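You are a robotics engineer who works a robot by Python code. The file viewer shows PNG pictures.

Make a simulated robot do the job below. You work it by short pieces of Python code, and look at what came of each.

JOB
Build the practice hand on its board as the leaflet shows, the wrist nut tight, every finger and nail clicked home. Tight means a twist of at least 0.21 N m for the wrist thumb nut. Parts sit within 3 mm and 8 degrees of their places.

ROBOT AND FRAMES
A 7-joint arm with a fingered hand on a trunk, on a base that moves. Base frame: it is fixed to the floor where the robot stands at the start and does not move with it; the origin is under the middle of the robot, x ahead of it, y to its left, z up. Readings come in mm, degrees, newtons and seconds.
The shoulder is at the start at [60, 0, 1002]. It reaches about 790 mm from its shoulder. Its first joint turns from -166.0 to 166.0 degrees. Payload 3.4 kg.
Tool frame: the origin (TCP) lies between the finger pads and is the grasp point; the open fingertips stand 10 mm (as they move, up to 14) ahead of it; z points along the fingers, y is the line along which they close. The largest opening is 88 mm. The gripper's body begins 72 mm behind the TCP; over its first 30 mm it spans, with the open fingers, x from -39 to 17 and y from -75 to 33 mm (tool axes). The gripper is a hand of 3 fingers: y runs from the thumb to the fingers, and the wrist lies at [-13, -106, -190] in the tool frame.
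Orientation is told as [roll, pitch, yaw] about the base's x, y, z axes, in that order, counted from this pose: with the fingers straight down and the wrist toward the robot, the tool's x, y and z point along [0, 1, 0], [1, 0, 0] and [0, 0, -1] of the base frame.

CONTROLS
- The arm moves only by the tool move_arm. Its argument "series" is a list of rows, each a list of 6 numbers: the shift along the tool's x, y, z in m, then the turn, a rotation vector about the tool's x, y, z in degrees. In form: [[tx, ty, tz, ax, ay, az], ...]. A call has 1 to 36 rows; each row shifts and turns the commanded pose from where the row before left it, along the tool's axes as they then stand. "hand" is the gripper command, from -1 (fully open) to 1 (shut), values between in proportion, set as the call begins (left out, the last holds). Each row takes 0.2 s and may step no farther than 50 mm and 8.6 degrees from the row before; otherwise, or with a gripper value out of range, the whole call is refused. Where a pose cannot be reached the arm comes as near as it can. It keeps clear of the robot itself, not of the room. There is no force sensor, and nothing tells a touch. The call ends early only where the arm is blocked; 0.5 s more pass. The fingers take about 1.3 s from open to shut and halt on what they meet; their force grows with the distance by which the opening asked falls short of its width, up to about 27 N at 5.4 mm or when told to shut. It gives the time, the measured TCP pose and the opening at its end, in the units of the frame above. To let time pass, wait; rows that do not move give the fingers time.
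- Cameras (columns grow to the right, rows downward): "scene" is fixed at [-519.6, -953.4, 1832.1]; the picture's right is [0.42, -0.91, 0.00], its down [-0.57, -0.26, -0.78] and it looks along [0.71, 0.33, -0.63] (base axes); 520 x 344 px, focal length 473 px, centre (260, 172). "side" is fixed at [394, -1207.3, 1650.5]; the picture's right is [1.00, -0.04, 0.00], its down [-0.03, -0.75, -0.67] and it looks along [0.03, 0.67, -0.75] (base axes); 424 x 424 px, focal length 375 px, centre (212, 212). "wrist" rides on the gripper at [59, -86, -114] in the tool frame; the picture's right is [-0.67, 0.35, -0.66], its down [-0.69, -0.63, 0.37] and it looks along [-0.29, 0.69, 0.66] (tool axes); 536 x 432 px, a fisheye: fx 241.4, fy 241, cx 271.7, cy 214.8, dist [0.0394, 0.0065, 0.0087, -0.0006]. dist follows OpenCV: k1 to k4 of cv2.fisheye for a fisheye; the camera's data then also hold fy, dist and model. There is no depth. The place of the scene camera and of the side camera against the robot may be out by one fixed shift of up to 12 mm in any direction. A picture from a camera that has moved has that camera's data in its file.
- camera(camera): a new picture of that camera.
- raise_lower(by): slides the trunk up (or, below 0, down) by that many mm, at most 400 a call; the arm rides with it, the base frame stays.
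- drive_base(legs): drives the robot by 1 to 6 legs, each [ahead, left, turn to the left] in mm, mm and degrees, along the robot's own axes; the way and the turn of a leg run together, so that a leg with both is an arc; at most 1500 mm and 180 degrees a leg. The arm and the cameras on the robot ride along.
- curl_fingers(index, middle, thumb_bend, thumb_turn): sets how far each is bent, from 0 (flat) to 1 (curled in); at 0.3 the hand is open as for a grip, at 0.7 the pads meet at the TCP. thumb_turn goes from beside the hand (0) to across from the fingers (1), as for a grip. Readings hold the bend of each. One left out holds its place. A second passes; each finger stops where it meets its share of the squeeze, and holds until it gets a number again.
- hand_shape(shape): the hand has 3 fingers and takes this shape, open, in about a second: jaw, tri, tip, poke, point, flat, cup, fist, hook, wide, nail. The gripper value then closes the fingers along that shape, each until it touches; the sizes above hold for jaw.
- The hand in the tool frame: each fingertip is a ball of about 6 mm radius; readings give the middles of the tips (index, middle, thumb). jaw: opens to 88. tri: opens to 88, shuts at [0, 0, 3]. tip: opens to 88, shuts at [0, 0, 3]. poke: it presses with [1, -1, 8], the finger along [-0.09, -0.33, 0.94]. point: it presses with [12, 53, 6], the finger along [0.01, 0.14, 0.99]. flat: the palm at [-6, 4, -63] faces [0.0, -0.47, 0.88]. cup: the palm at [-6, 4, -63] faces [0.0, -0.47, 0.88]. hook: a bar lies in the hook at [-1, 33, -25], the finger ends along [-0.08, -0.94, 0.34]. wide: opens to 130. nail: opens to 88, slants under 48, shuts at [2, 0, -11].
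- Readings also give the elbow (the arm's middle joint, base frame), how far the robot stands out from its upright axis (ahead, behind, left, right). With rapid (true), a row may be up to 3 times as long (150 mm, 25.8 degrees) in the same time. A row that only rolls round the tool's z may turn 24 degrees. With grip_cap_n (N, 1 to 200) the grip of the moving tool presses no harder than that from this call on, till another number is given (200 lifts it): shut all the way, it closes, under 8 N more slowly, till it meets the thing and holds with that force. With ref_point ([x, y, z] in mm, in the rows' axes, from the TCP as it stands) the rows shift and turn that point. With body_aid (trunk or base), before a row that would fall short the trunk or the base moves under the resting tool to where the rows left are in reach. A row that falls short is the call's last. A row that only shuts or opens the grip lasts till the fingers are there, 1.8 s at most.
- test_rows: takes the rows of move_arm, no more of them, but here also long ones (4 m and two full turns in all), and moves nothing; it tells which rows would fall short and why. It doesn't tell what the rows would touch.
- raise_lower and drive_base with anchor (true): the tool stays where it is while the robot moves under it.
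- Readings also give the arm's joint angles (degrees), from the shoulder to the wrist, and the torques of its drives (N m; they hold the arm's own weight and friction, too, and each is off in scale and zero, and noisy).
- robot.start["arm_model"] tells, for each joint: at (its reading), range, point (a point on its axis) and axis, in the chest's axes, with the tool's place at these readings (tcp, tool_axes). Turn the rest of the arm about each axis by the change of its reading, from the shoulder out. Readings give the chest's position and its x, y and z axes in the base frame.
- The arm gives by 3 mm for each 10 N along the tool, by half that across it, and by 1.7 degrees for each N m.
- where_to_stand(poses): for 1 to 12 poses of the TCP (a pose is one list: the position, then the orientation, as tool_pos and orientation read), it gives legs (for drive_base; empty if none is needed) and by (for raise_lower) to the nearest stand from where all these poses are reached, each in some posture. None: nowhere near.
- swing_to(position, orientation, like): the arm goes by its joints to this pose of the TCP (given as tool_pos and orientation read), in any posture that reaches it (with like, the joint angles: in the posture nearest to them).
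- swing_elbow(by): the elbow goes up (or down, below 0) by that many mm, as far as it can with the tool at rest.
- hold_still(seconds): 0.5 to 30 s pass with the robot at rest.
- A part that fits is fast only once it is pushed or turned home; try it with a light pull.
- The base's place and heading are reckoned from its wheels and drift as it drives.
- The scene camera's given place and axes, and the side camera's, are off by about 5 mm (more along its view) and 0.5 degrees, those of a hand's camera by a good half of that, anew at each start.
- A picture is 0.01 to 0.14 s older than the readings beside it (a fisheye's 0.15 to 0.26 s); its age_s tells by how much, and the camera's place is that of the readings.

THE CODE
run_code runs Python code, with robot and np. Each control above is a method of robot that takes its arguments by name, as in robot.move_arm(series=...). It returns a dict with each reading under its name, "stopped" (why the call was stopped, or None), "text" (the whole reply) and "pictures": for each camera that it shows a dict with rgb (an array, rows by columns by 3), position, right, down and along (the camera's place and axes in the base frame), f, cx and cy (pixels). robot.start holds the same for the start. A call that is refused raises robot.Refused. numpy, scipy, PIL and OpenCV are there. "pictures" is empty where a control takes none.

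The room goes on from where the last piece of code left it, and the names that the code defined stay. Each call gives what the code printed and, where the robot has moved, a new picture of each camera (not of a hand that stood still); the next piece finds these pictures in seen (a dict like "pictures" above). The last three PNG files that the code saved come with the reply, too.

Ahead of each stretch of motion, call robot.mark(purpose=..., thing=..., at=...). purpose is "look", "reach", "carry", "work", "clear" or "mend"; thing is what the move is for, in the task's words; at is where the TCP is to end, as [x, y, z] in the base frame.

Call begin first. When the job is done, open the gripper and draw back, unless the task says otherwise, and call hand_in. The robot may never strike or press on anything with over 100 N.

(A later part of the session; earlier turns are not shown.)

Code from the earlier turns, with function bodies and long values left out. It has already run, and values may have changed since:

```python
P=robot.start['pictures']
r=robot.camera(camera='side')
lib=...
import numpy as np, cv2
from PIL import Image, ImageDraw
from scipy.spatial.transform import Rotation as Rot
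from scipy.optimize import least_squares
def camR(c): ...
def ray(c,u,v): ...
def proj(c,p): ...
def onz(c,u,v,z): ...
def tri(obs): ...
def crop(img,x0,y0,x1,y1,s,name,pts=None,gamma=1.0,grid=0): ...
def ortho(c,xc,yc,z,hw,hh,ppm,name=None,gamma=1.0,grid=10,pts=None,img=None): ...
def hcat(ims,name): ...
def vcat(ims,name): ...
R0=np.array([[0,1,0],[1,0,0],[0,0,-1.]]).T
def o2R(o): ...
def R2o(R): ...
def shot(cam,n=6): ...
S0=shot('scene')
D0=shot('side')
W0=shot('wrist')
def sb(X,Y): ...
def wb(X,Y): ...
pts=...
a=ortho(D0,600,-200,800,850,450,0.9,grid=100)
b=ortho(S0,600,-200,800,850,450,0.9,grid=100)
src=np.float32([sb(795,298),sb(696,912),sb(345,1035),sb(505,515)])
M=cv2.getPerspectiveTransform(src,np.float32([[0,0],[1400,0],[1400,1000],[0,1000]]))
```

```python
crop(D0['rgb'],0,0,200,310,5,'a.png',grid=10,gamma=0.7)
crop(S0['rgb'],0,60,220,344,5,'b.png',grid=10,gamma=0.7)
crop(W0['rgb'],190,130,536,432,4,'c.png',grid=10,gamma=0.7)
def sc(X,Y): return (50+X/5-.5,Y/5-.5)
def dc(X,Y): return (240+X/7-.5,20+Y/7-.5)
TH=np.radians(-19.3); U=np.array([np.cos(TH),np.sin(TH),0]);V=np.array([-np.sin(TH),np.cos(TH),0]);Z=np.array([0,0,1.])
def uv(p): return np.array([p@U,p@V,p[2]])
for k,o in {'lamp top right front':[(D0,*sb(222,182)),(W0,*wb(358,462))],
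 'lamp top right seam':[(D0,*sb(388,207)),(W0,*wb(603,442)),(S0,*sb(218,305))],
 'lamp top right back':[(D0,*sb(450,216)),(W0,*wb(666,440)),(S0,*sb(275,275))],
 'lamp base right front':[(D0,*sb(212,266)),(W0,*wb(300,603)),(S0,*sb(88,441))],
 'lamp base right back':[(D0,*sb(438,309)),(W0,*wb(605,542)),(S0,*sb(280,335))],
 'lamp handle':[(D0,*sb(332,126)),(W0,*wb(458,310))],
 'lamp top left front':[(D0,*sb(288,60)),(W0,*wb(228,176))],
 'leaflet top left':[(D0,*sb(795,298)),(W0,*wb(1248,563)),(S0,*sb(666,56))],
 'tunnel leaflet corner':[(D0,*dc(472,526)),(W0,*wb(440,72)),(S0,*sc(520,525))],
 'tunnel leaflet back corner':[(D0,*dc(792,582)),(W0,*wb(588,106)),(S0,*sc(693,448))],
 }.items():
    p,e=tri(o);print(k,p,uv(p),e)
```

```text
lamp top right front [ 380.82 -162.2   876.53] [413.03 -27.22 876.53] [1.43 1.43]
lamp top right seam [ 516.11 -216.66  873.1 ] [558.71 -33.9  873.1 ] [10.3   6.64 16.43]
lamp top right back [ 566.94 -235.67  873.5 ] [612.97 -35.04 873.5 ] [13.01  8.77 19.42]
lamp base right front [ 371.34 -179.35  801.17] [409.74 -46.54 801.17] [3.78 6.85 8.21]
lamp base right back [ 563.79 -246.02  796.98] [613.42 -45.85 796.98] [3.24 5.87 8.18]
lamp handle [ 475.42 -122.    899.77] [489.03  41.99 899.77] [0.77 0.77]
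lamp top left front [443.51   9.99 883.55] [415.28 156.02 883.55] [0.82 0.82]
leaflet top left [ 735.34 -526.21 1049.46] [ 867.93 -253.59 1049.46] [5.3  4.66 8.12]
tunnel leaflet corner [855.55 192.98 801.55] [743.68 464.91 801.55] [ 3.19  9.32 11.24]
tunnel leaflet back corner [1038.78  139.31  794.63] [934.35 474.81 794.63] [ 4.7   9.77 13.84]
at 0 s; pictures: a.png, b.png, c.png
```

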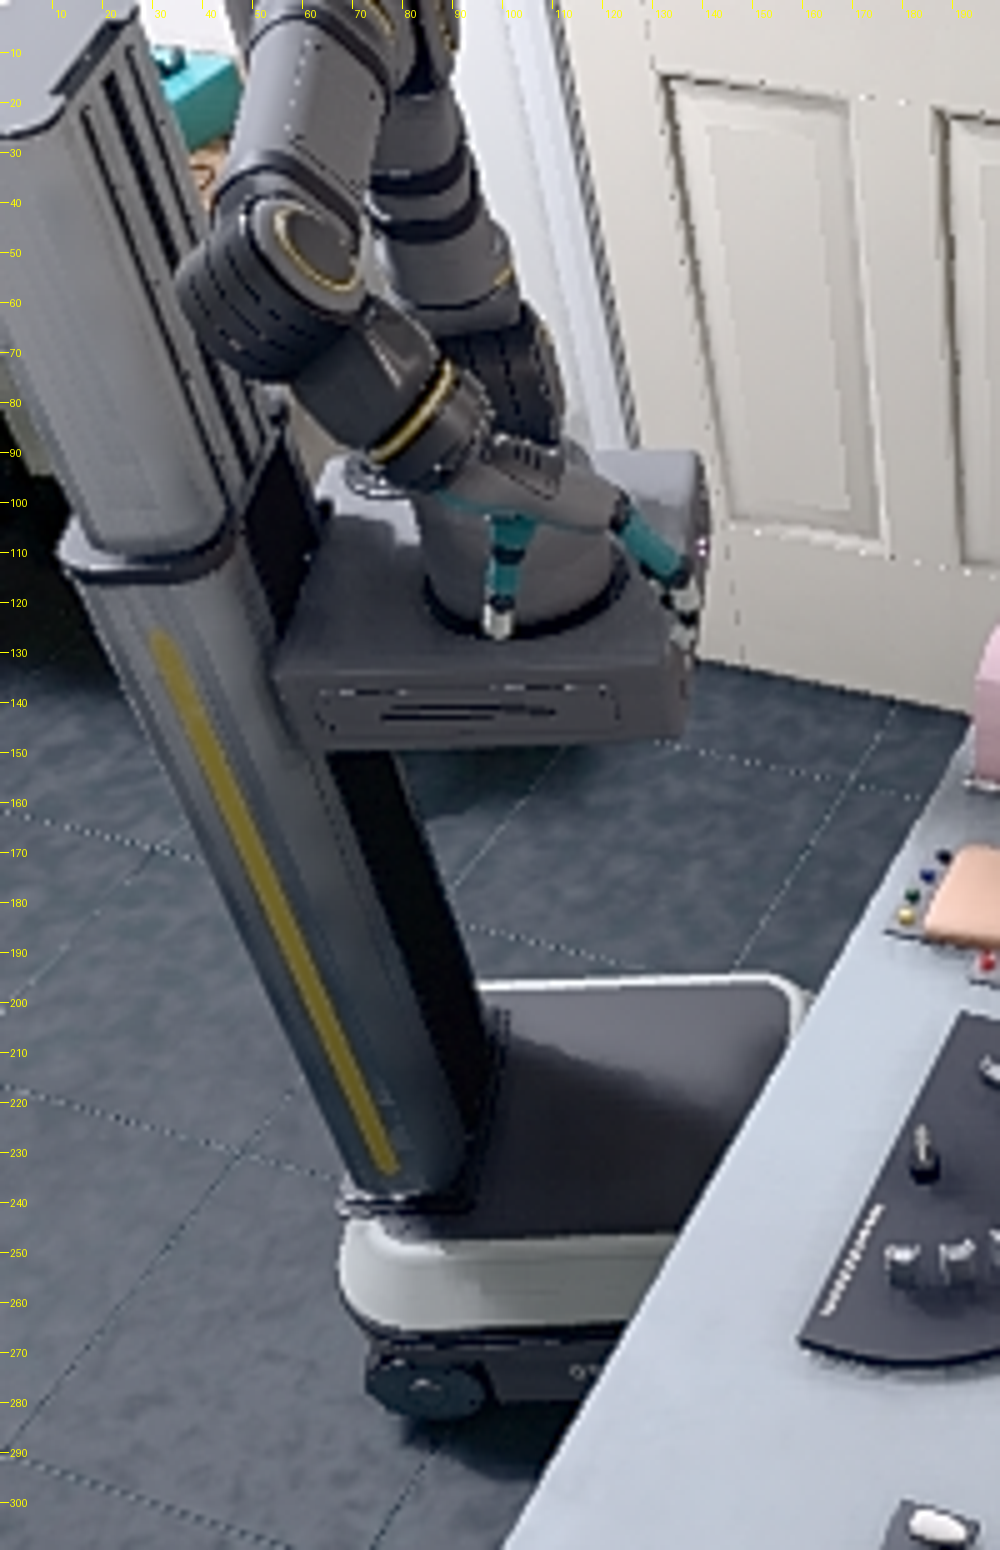

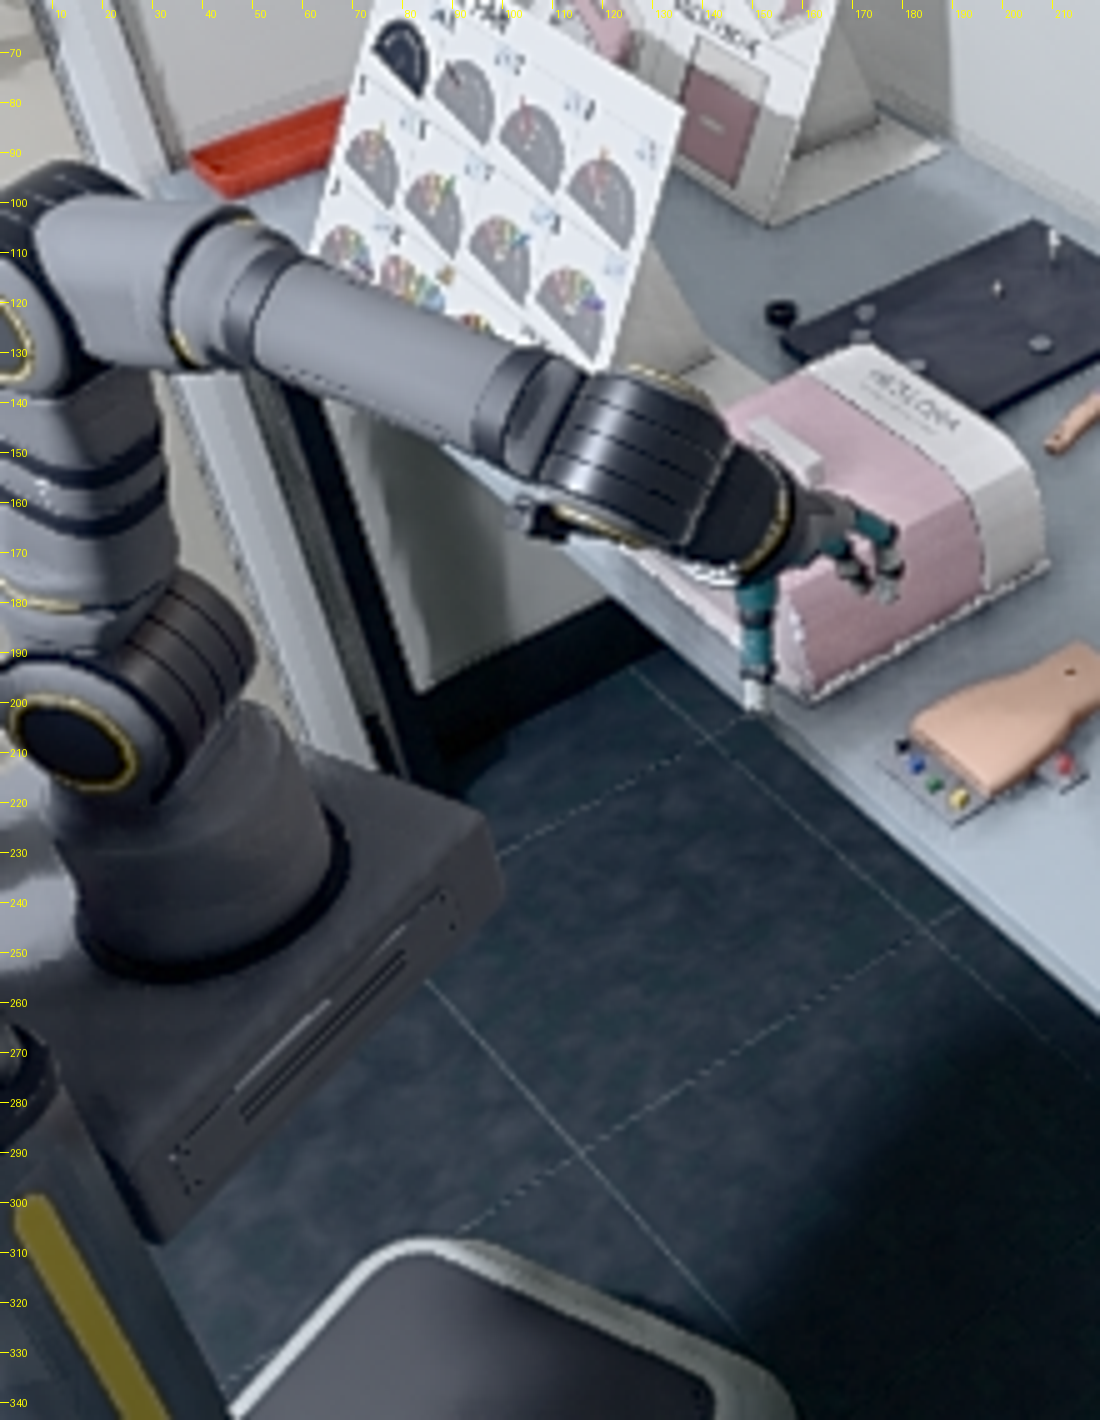

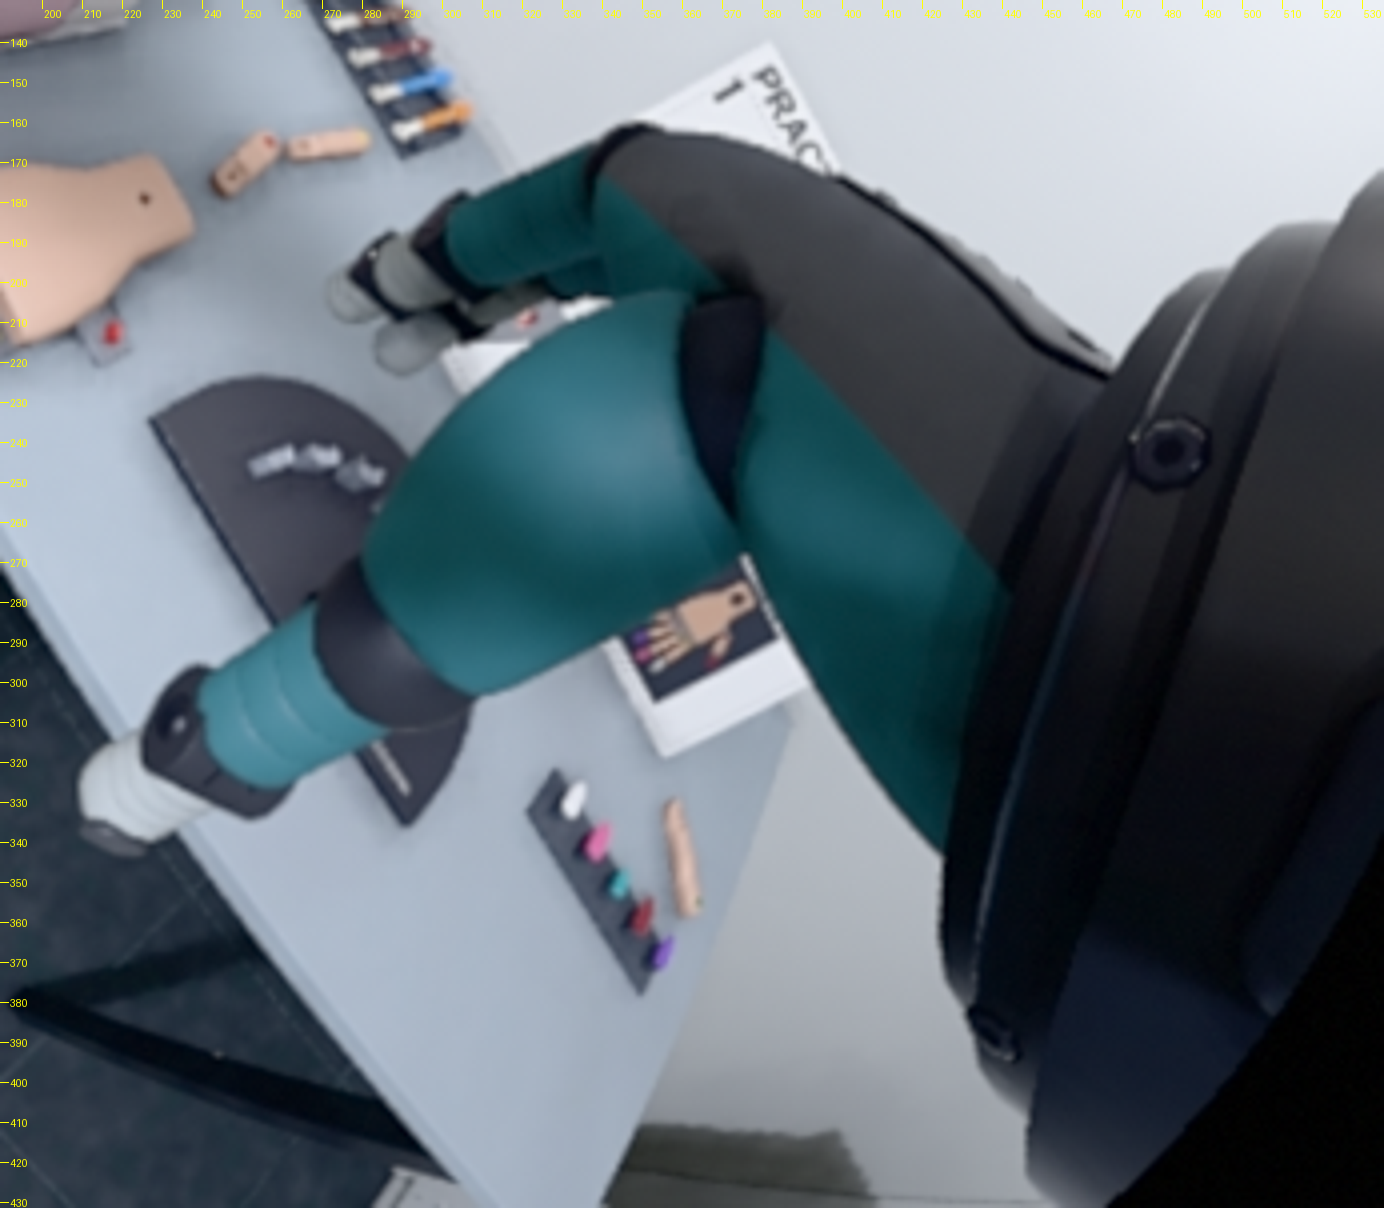

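```python
def sd(X,Y): return (X/5-.5,60+Y/5-.5)
def dd(X,Y): return (X/5-.5,Y/5-.5)
for k,o in {'shelf front right top':[(D0,*dd(680,668)),(S0,*sd(484,818))],
 'shelf front right bottom':[(D0,*dd(684,735)),(S0,*sd(503,893))],
 'shelf back right bottom':[(D0,*dd(305,750)),(S0,*sd(158,1243))],
 'fan leaflet top right':[(D0,*dc(155,225)),(S0,*sc(434,408))],
 'fan leaflet top left':[(D0,283,7),(S0,*sc(142,230))],
 'fan leaflet foot right':[(D0,216.5,106),(W0,*wb(133,198))],
 'tunnel top right':[(D0,*dc(860,128)),(S0,*sc(620,180))],
 'tunnel top left':[(D0,366,0),(S0,*sc(352,55))],
 }.items():
    p,e=tri(o);print(k,p,uv(p),e)
for k,c,px in [('fanleaf back right foot',W0,wb(370,180)),('fanleaf back left foot',D0,dc(318,345)),('table edge1',W0,wb(400,930)),('table edge2',W0,wb(90,230)),('table edge3',W0,(295,423)),('back edge',W0,wb(800,385)),('back edge2',W0,wb(610,115)),('back3',D0,dc(790,800)),('right end',W0,(342,425)),('tray',D0,dc(300,222))]:
    p=onz(c,*px,790 if c is W0 else 800);print(k,p,uv(p))
lib2=r'''
AM=robot.start['arm_model']
Q0=np.array(AM['at']);AP=np.array(AM['point']);AA=np.array(AM['axis']);AA=AA/np.linalg.norm(AA,axis=1)[:,None]
QR=np.array(AM['range'])
def fk(q):
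    R=np.eye(3);t=np.zeros(3);pts=[];axs=[]
    for i in range(7):
        pts.append(R@AP[i]+t);axs.append(R@AA[i])
        Ri=Rot.from_rotvec(AA[i]*np.radians(q[i]-Q0[i])).as_matrix()
        t=t+R@(AP[i]-Ri@AP[i]);R=R@Ri
    return R@np.array(AM['tcp'])+t,R@np.array(AM['tool_axes']).T,np.array(pts),np.array(axs)
def Rz(d): return Rot.from_euler('z',d,degrees=True).as_matrix()
def ik(p,R,chest,hd,q0,w=0.02):
    Rc=Rz(hd);pc=Rc.T@(np.array(p)-chest);Rt=Rc.T@R
    def f(q):
        a,b,_,_=fk(q)
        return np.r_[a-pc,Rot.from_matrix(b@Rt.T).as_rotvec()*300,w*(q-q0)]
    s=least_squares(f,np.clip(q0,QR[:,0]+1,QR[:,1]-1),bounds=(QR[:,0],QR[:,1]))
    a,b,pts,_=fk(s.x)
    return s.x,np.linalg.norm(s.fun[:6]),pts@Rc.T+chest
'''
open('lib2.py','w').write(lib2);exec(lib2)
a,b,pp,ax=fk(np.array([0,0,0,0,0,0,0.]));print(a,b,pp,ax,sep='\n')
```

```text
shelf front right top [ 170.31 -105.08  849.8 ] [195.47 -42.88 849.8 ] [2.11 2.11]
shelf front right bottom [ 164.97 -108.46  793.17] [191.54 -47.84 793.17] [2.1 2.1]
shelf back right bottom [-106.86 -111.87  793.29] [ -63.88 -140.91  793.29] [3.77 3.77]
fan leaflet top right [ 615.67   39.48 1065.58] [ 568.02  240.75 1065.58] [1.87 1.87]
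fan leaflet top left [ 750.9   413.79 1071.05] [ 571.94  638.72 1071.05] [1. 1.]
fan leaflet foot right [465.01  93.98 814.91] [407.81 242.39 814.91] [6.52 6.52]
tunnel top right [ 992.56  135.07 1066.09] [ 892.13  455.53 1066.09] [3.75 3.75]
tunnel top left [1125.46  506.01 1065.42] [ 894.97  849.55 1065.42] [5.71 5.71]
fanleaf back right foot [663.63  81.97 790.  ] [599.24 296.71 790.  ]
fanleaf back left foot [799.76 423.85 800.  ] [614.73 664.37 800.  ]
table edge1 [ 290.33 -311.21  790.  ] [ 376.87 -197.76  790.  ]
table edge2 [441.78  95.   790.  ] [385.56 235.68 790.  ]
table edge3 [ 116.35 -730.42  790.  ] [ 351.22 -650.91  790.  ]
back edge [ 922.9  -227.29  790.  ] [946.15  90.51 790.  ]
back edge2 [1056.6   130.67  790.  ] [954.03 472.55 790.  ]
back3 [966.84 -78.45 800.  ] [938.43 245.51 800.  ]
right end [ 146.85 -906.24  790.  ] [ 438.12 -806.78  790.  ]
tray [817.35 599.72 800.  ] [573.2  836.17 800.  ]
[ 91.11  12.73 786.61]
[[-0.  -0.8  0.6]
 [ 1.   0.   0. ]
 [-0.   0.6  0.8]]
[[  60.7     0.   -153.2 ]
 [  60.82   -0.02    0.3 ]
 [  60.84    0.05   78.44]
 [  95.25    0.09  260.69]
 [  61.11    0.01  360.17]
 [  61.32    0.09  571.39]
 [  61.36    0.02  641.39]]
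[[-0.  0. -1.]
 [-0.  1. -0.]
 [ 0.  0.  1.]
 [-0.  1. -0.]
 [ 0.  0.  1.]
 [-0.  1. -0.]
 [ 0.  0.  1.]]
at 0 s; pictures: none, as the robot has not moved
```

```python
lib3=r'''
TW=Rz(19.3)   # base frame -> table frame (u ahead, v left)
class St: pass
st=St()
LOG=[];SH={}
def upd(r):
    if 'tool_pos' in r:
        st.r=r; st.p=TW@np.array(r['tool_pos']); st.R=TW@o2R(r['orientation']); st.q=np.array(r['joint angles'])
        LOG.append({k:v for k,v in r.items() if k not in('pictures','text')})
    return r
def show(r=None):
    r=r or st.r
    b=r['robot x, y, heading']
    print('t',r['time_s'],'stop',r['stopped'],'p',st.p,'o',R2o(st.R),'w',r['width'],r['shape'],'bend',r['bend'])
    print('   q',st.q,'elbow',TW@np.array(r['elbow']),'base',(TW@np.array([b[0],b[1],0]))[:2],round(b[2]+19.3,2),'chest z',r['chest position'][2],'tq',r['joint torques'])
def tcam(c):
    c=dict(c)
    for k in('position','right','down','along'): c[k]=TW@np.array(c[k])
    return c
def snap(name,cam='wrist',n=4):
    c=tcam(shot(cam,n)); c['p']=st.p.copy(); c['R']=st.R.copy(); c['r']=LOG[-1]; SH[name]=c; return c
def mark(purpose,thing,at): robot.mark(purpose=purpose,thing=thing,at=[float(round(a,1)) for a in TW.T@np.array(at,float)])
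def rows_from(poses,p0=None,Ra=None):
    p=st.p if p0 is None else p0; R=st.R if Ra is None else Ra; rows=[]
    for pn,Rn in poses:
        rows.append([float(a) for a in np.r_[R.T@(pn-p)/1000,Rot.from_matrix(R.T@Rn).as_rotvec(degrees=True)]]); p,R=pn,Rn
    return rows
def path(wps,step=38,astep=7.0,p0=None,Ra=None,blend=0.25,ease=True,nmin=1):
    """poses through waypoints [(p,R),..], corners rounded, eased at both ends"""
    P=[st.p if p0 is None else np.array(p0,float)]+[np.array(w[0],float) for w in wps]
    Rs=[st.R if Ra is None else Ra]
    for w in wps: Rs.append(Rs[-1] if w[1] is None else w[1])
    dp=[];dq=[]
    for i in range(len(wps)):
        rv=Rot.from_matrix(Rs[i+1]@Rs[i].T).as_rotvec()
        c=max(np.linalg.norm(P[i+1]-P[i])/step,np.degrees(np.linalg.norm(rv))/astep,0.05)
        m=max(int(c*20),2)
        for s in np.arange(m)/m:
            dp.append(P[i]+s*(P[i+1]-P[i])); dq.append((Rot.from_rotvec(rv*s)*Rot.from_matrix(Rs[i])).as_quat())
    dp.append(P[-1]);dq.append(Rot.from_matrix(Rs[-1]).as_quat())
    dp=np.array(dp);dq=np.array(dq)
    for i in range(1,len(dq)):
        if dq[i]@dq[i-1]<0:dq[i]*=-1
    if len(wps)>1 and blend>0:
        from scipy.ndimage import gaussian_filter1d as gf
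        sg=max(blend*60,1);k=int(min(4*sg,len(dp)-1))
        def sm(a):
            b=np.vstack([2*a[0]-a[k:0:-1],a,2*a[-1]-a[-2:-k-2:-1]]); return gf(b,sg,axis=0,truncate=k/sg)[k:-k]
        dp=sm(dp);dq=sm(dq)
    rr=Rot.from_quat(dq)
    ds=np.maximum(np.linalg.norm(np.diff(dp,axis=0),axis=1)/step,np.degrees((rr[1:]*rr[:-1].inv()).magnitude())/astep)+1e-9
    S=np.r_[0,np.cumsum(ds)];L=S[-1]
    if ease and L>1.5:
        n=max(int(np.ceil(L+1.6)),nmin); w=np.minimum(np.minimum(np.arange(1,n+1),np.arange(n,0,-1))/2.5,1)
    else:
        n=max(int(np.ceil(L)),nmin); w=np.ones(n)
    out=[]
    for s in np.cumsum(w)/w.sum()*L:
        out.append((np.array([np.interp(s,S,dp[:,j]) for j in range(3)]),Rot.from_quat([np.interp(s,S,dq[:,j]) for j in range(4)]).as_matrix()))
    return out
def run(poses,quiet=False,**kw):
    rows=rows_from(poses)
    for i in range(0,len(rows),36):
        r=upd(robot.move_arm(series=rows[i:i+36],**kw))
        if r['stopped']: break
    if not quiet: show()
    return r
def go(wps,step=38,astep=7.0,blend=0.25,ease=True,nmin=1,**kw): return run(path(wps,step,astep,blend=blend,ease=ease,nmin=nmin),**kw)
def test(wps,**kw):
    r=robot.test_rows(series=rows_from(path(wps,**kw))[:36]); return r
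def drive_to(u,v,hd=0.0,**kw):
    b=st.r['robot x, y, heading']; p=TW@np.array([b[0],b[1],0]); h=b[2]+19.3; th=hd-h
    d=Rz(-h-th/2)@(np.array([u,v,0])-p)/np.sinc(np.radians(th/2)/np.pi)
    r=upd(robot.drive_base(legs=[[float(d[0]),float(d[1]),float(th)]],**kw)); show(); return r
def ori(yaw,lean=0,nod=0):
    """yaw about vertical; lean>0: the wrist leans toward tool +x; nod>0: the wrist leans toward tool -y"""
    return Rz(yaw)@R0@Rot.from_euler('y',-lean,degrees=True).as_matrix()@Rot.from_euler('x',-nod,degrees=True).as_matrix()
'''
open('lib3.py','w').write(lib3);exec(lib3)
upd(robot.start)
SH['s0']=tcam(S0);SH['d0']=tcam(D0);c=tcam(W0);c['p']=st.p.copy();c['R']=st.R.copy();c['r']=LOG[-1];SH['w0']=c
print(ori(90,20)@np.array([-13,-106,-190]), ori(0,0,20)@np.array([-13,-106,-190]))
mark('reach','palm',[378,-257,1053])
drive_to(188,100,0)
c=snap('w1');crop(c['rgb'],0,0,536,432,2,'a.png')
```

```text
[ -52.77 -106.    182.99] [-164.59  -13.    142.29]
t 1.7 stop None p [ 379.1  -255.04 1054.8 ] o [ 0.  -0.1  1. ] w 87.3 jaw bend [0.3, 0.3, 0.3, 0.97]
   q [ 73.3   5.3 -14.   93.7  38.8  81.4 -93.4] elbow [ 253.5    45.23 1259.7 ] base [185.37  99.99] 0.9 chest z 1001.3 tq [-0.21, -6.32, 0.35, -5.25, 0.49, 0.07, -0.01]
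at 2 s; pictures: scene, wrist, side, a.png
```

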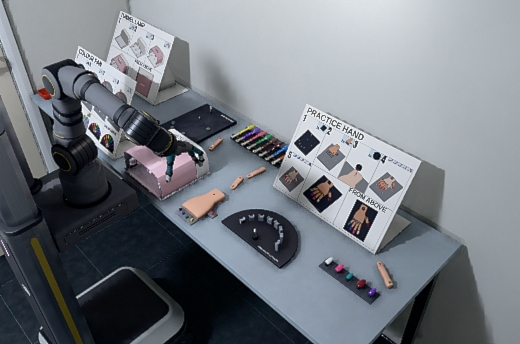

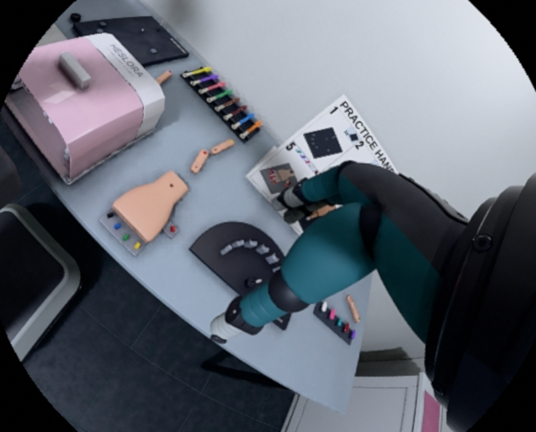

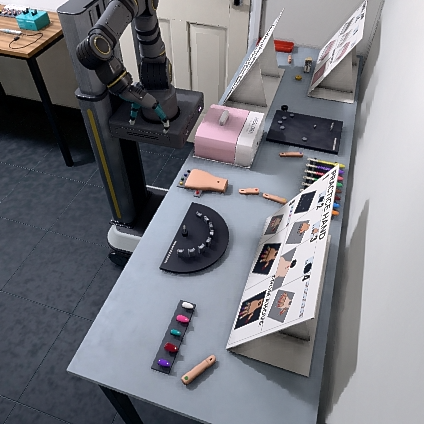

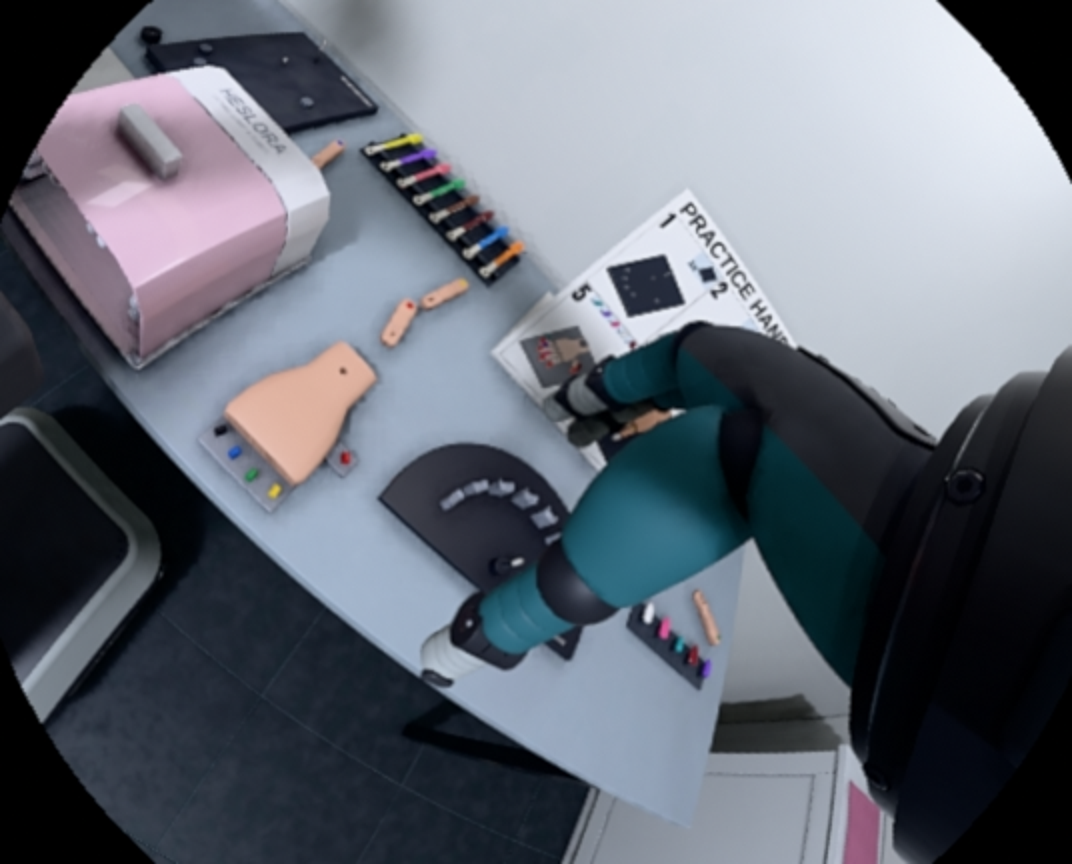

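```python
def chest(): return TW@np.array(st.r['chest position']), st.r['robot x, y, heading'][2]+19.3
def trace(wps,q=None,ch=None,hd=None,p0=None,Ra=None,every=3):
    q=st.q.copy() if q is None else q
    if ch is None: ch,hd=chest()
    ps=path(wps,p0=p0,Ra=Ra)
    for i,(p,R) in enumerate(ps):
        q,e,pts=ik(p,R,ch,hd,q)
        if i%every==0 or i==len(ps)-1: print(i,p.round(),q.round(),round(e,1),'elb',pts[3].round(),'wr',pts[5].round())
    return q
W1=SH['w1']
print(onz(W1,171,185,812),onz(W1,137,245.5,800),onz(W1,110.5,215,800))
q=trace([([500,-165,930],ori(94,18)),([515,-160,805],None)])
r=test([([500,-165,930],ori(94,18)),([515,-160,805],None)]);print(r)
q=trace([([560,-120,980],None),([780,200,940],ori(90,18)),([810,228,820],None)],q=q,p0=[515,-160,805],Ra=ori(94,18))
ortho(W1,490,-165,810,70,100,6,'a.png')
```

```text
[ 538.17 -152.86  812.  ] [ 420.78 -184.    800.  ] [ 425.76 -121.79  800.  ]
0 [ 383. -252. 1051.] [ 73.   6. -14.  94.  39.  82. -96.] 0.0 elb [ 255.   41. 1257.] wr [ 276. -271. 1240.]
3 [ 408. -234. 1025.] [  72.    9.  -11.   96.   41.   86. -113.] 0.0 elb [ 262.   28. 1254.] wr [ 302. -278. 1210.]
6 [ 434. -214.  998.] [  71.   13.   -7.   96.   40.   89. -130.] 0.0 elb [ 272.   13. 1248.] wr [ 339. -285. 1180.]
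9 [ 461. -194.  970.] [  68.   17.   -3.   95.   37.   91. -146.] 0.0 elb [ 285.   -3. 1240.] wr [ 384. -286. 1152.]
12 [ 488. -174.  942.] [  65.   22.    1.   93.   31.   92. -160.] 0.0 elb [ 302.  -18. 1229.] wr [ 436. -280. 1125.]
15 [ 510. -162.  850.] [  62.   33.    3.   96.   29.   81. -170.] 0.0 elb [ 328.  -49. 1202.] wr [ 471. -271. 1034.]
17 [ 515. -160.  805.] [  63.   39.    5.   96.   28.   75. -172.] 0.0 elb [ 337.  -67. 1183.] wr [ 476. -269.  989.]
{'stopped': None, 'text': 'every row is in reach\nfingertips at the last pose, as now bent (base frame): [[443.0, -272.0, 801.0], [457.0, -275.0, 804.0], [421.0, -369.0, 803.0]]', 'every row is in reach': '', 'fingertips at the last pose, as now bent (base frame)': [[443.0, -272.0, 801.0], [457.0, -275.0, 804.0], [421.0, -369.0, 803.0]], 'pictures': {}}
0 [ 519. -157.  819.] [  62.   37.    5.   96.   28.   76. -171.] 0.0 elb [ 335.  -60. 1189.] wr [ 480. -266. 1003.]
3 [ 544. -134.  917.] [  60.   25.    7.   94.   30.   86. -160.] 0.0 elb [ 323.  -20. 1222.] wr [ 505. -243. 1101.]
6 [592. -73. 974.] [  53.   19.   12.   93.   34.   87. -147.] 0.0 elb [ 321.   13. 1238.] wr [ 552. -182. 1158.]
9 [655.  18. 963.] [  42.   19.   17.   95.   36.   75. -136.] 0.0 elb [ 338.   30. 1237.] wr [ 612.  -90. 1147.]
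12 [717. 108. 951.] [  30.   26.   21.   88.   35.   64. -123.] 0.0 elb [ 375.   42. 1222.] wr [ 673.    2. 1136.]
15 [778. 195. 928.] [  15.   38.   20.   73.   30.   57. -110.] 0.0 elb [ 429.   65. 1185.] wr [ 732.   90. 1112.]
18 [807. 225. 834.] [  10.   53.   19.   66.   29.   49. -113.] 0.0 elb [ 472.   74. 1131.] wr [ 760.  119. 1018.]
19 [810. 228. 820.] [  10.   56.   19.   65.   29.   48. -113.] 0.0 elb [ 477.   76. 1121.] wr [ 763.  122. 1004.]
at 2 s; pictures: scene, wrist, side, a.png
```

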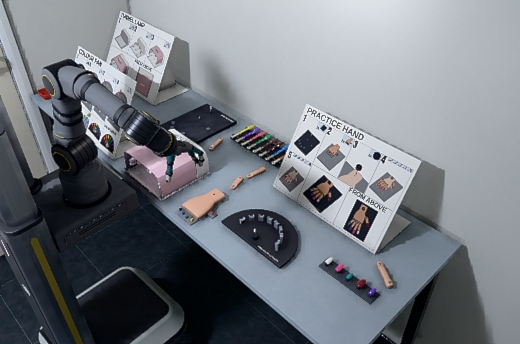

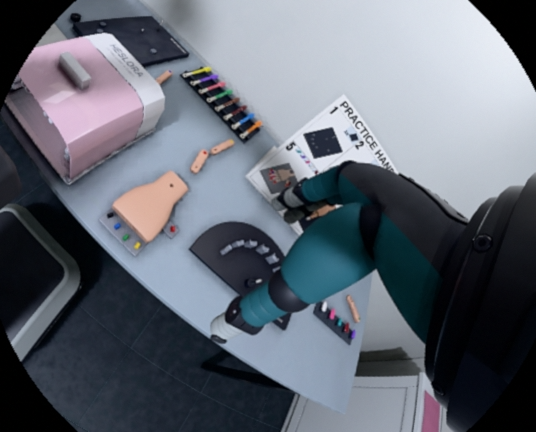

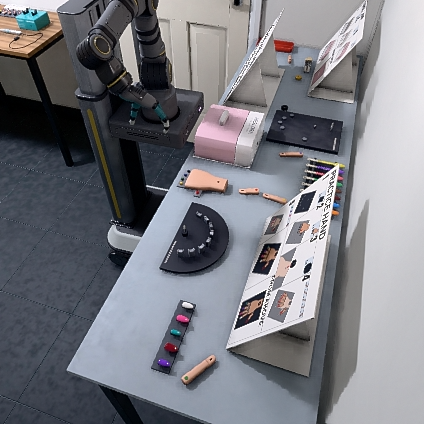

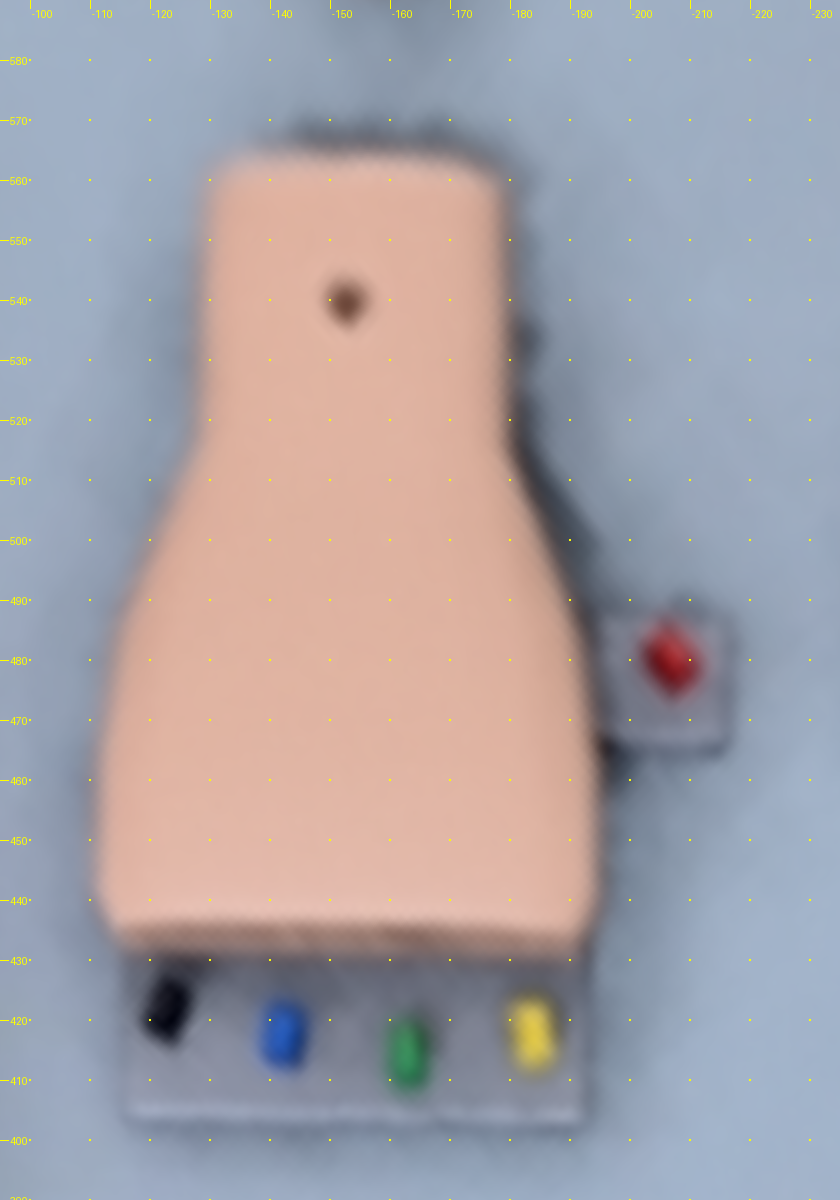

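```python
print(test([([455,-155,890],ori(90,8)),([462,-153,800],None)])['text'])
mark('reach','palm',[462,-153,803])
upd(robot.hand_shape(shape='wide'));show();print(st.r['fingertips'])
go([([420,-200,965],ori(48,4))],hand=-0.65)
c=snap('w2');crop(c['rgb'],0,0,536,432,2,'a.png')
go([([455,-158,885],ori(90,8))])
c=snap('w3');crop(c['rgb'],0,0,536,432,2,'b.png');print(st.r['fingertips'])
```

```text
every row is in reach
fingertips at the last pose, as now bent (base frame): [[398.0, -249.0, 797.0], [412.0, -253.0, 798.0], [370.0, -344.0, 799.0]]
t 2.6 stop None p [ 379.02 -254.21 1054.1 ] o [ 0.  -0.1  1. ] w 127.1 wide bend [0.12, 0.16, 0.0, 1.0]
   q [ 73.3   5.3 -14.   93.7  38.8  81.4 -93.4] elbow [ 254.72   43.85 1260.1 ] base [185.28  99.95] 0.9 chest z 1001.3 tq [-0.22, -6.38, 0.15, -5.25, 0.46, 0.0, 0.02]
[[4.9, 71.2, -11.9], [-8.6, 69.0, -9.7], [-1.5, -70.0, -12.4]]
t 4.9 stop None p [ 420.99 -199.47  966.  ] o [-4.2 -0.1 48. ] w 105.3 wide bend [0.24, 0.24, 0.0, 1.0]
   q [  68.9   13.4   -7.5  100.1   34.1   87.1 -133. ] elbow [ 275.     12.28 1246.7 ] base [185.28  99.95] 0.9 chest z 1001.4 tq [-0.27, -6.91, 0.31, -5.1, 0.32, 0.31, -0.03]
t 7.0 stop None p [ 453.46 -157.26  883.5 ] o [-7.7  0.1 90. ] w 105.3 wide bend [0.24, 0.24, 0.0, 1.0]
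   q [  62.8   24.3    0.3  100.9   22.3   86.2 -161.9] elbow [ 311.62  -23.32 1224.  ] base [185.28  99.95] 0.9 chest z 1001.4 tq [-0.55, -8.11, 0.52, -4.58, 0.15, 0.46, -0.02]
[[4.3, 58.7, -3.1], [-8.8, 59.5, -2.3], [-0.4, -60.1, -4.7]]
at 7 s; pictures: scene, wrist, side, a.png, b.png
```

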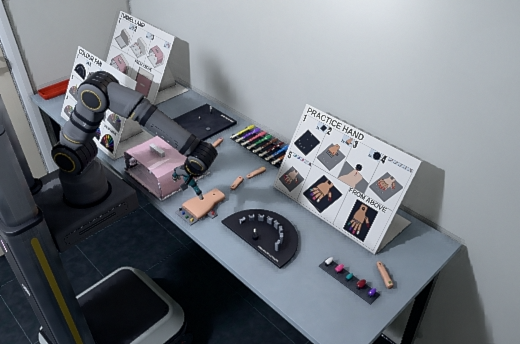

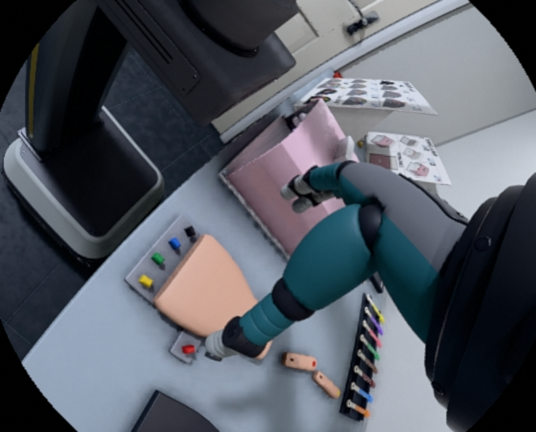

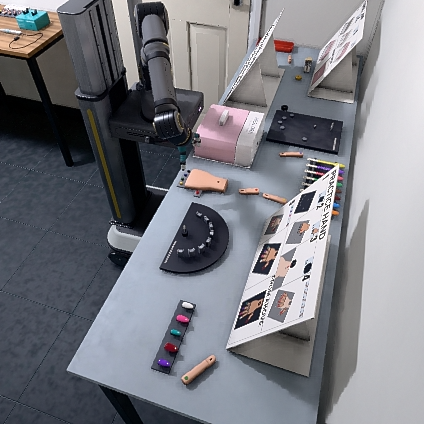

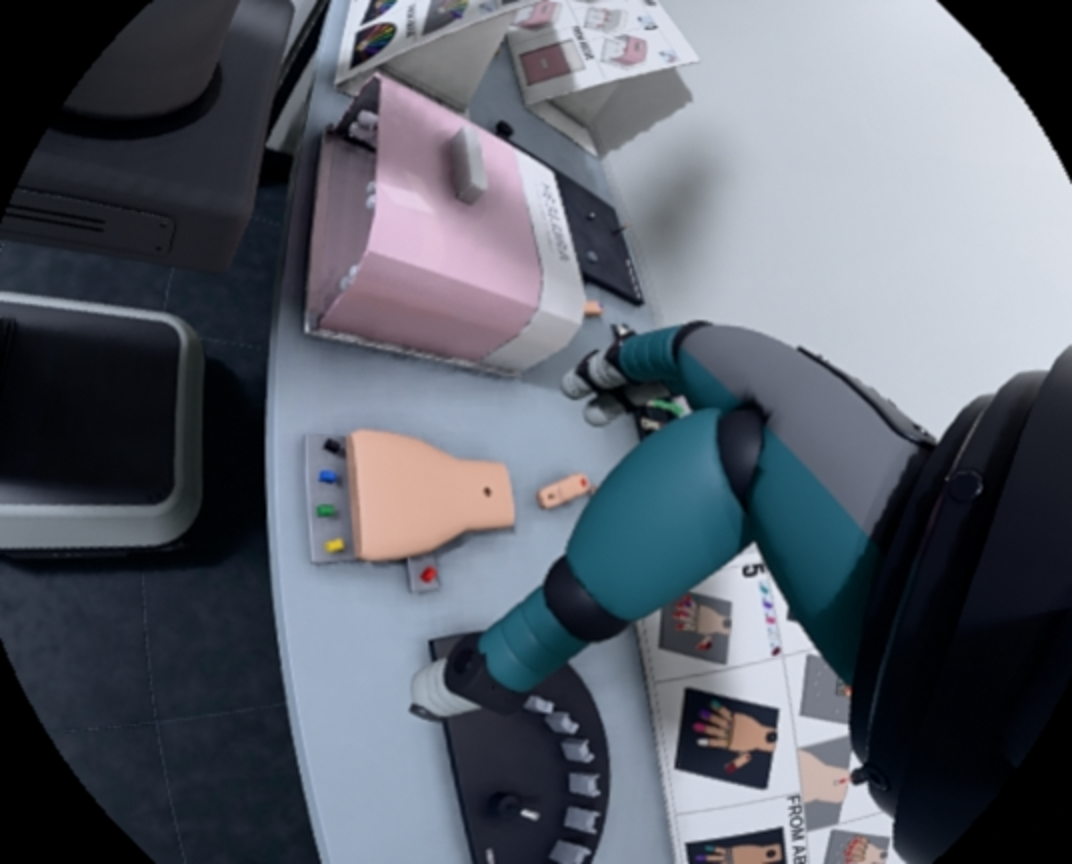

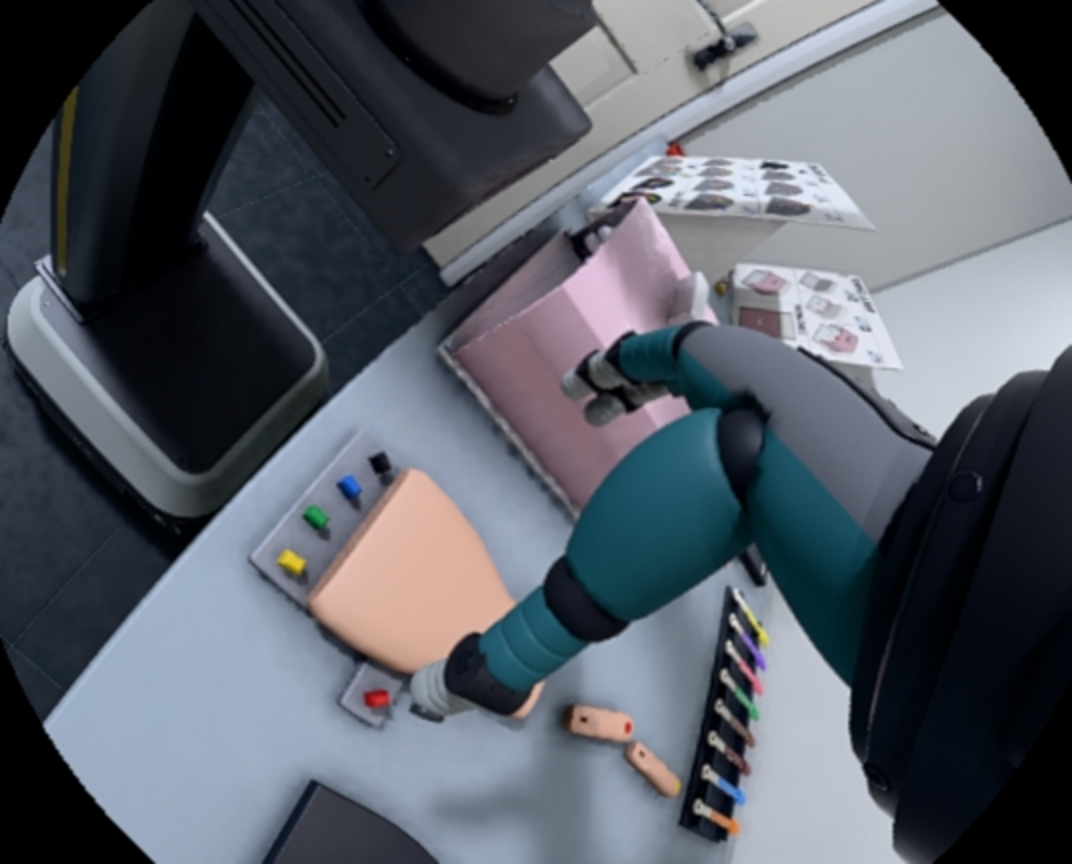

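```python
for k in('w1','w2','w3'):
    c=SH[k];print(k,c['R'].T@(c['position']-c['p']),(c['R'].T@camR(c)).round(4).tolist())
crop(SH['w1']['rgb'],90,130,250,265,8,'a.png',grid=10)
crop(SH['w2']['rgb'],140,195,305,305,8,'b.png',grid=10)
crop(SH['w3']['rgb'],115,205,285,375,7,'c.png',grid=10)
```

```text
w1 [  59.88  -87.22 -114.35] [[-0.6707, -0.6843, -0.2863], [0.3463, -0.6301, 0.695], [-0.656, 0.3669, 0.6596]]
w2 [  59.55  -84.87 -112.91] [[-0.6693, -0.6871, -0.2827], [0.3502, -0.6272, 0.6957], [-0.6553, 0.3666, 0.6604]]
w3 [  60.18  -83.83 -113.64] [[-0.6704, -0.685, -0.2852], [0.3465, -0.6288, 0.6961], [-0.6561, 0.3679, 0.6589]]
at 7 s; pictures: a.png, b.png, c.png
```

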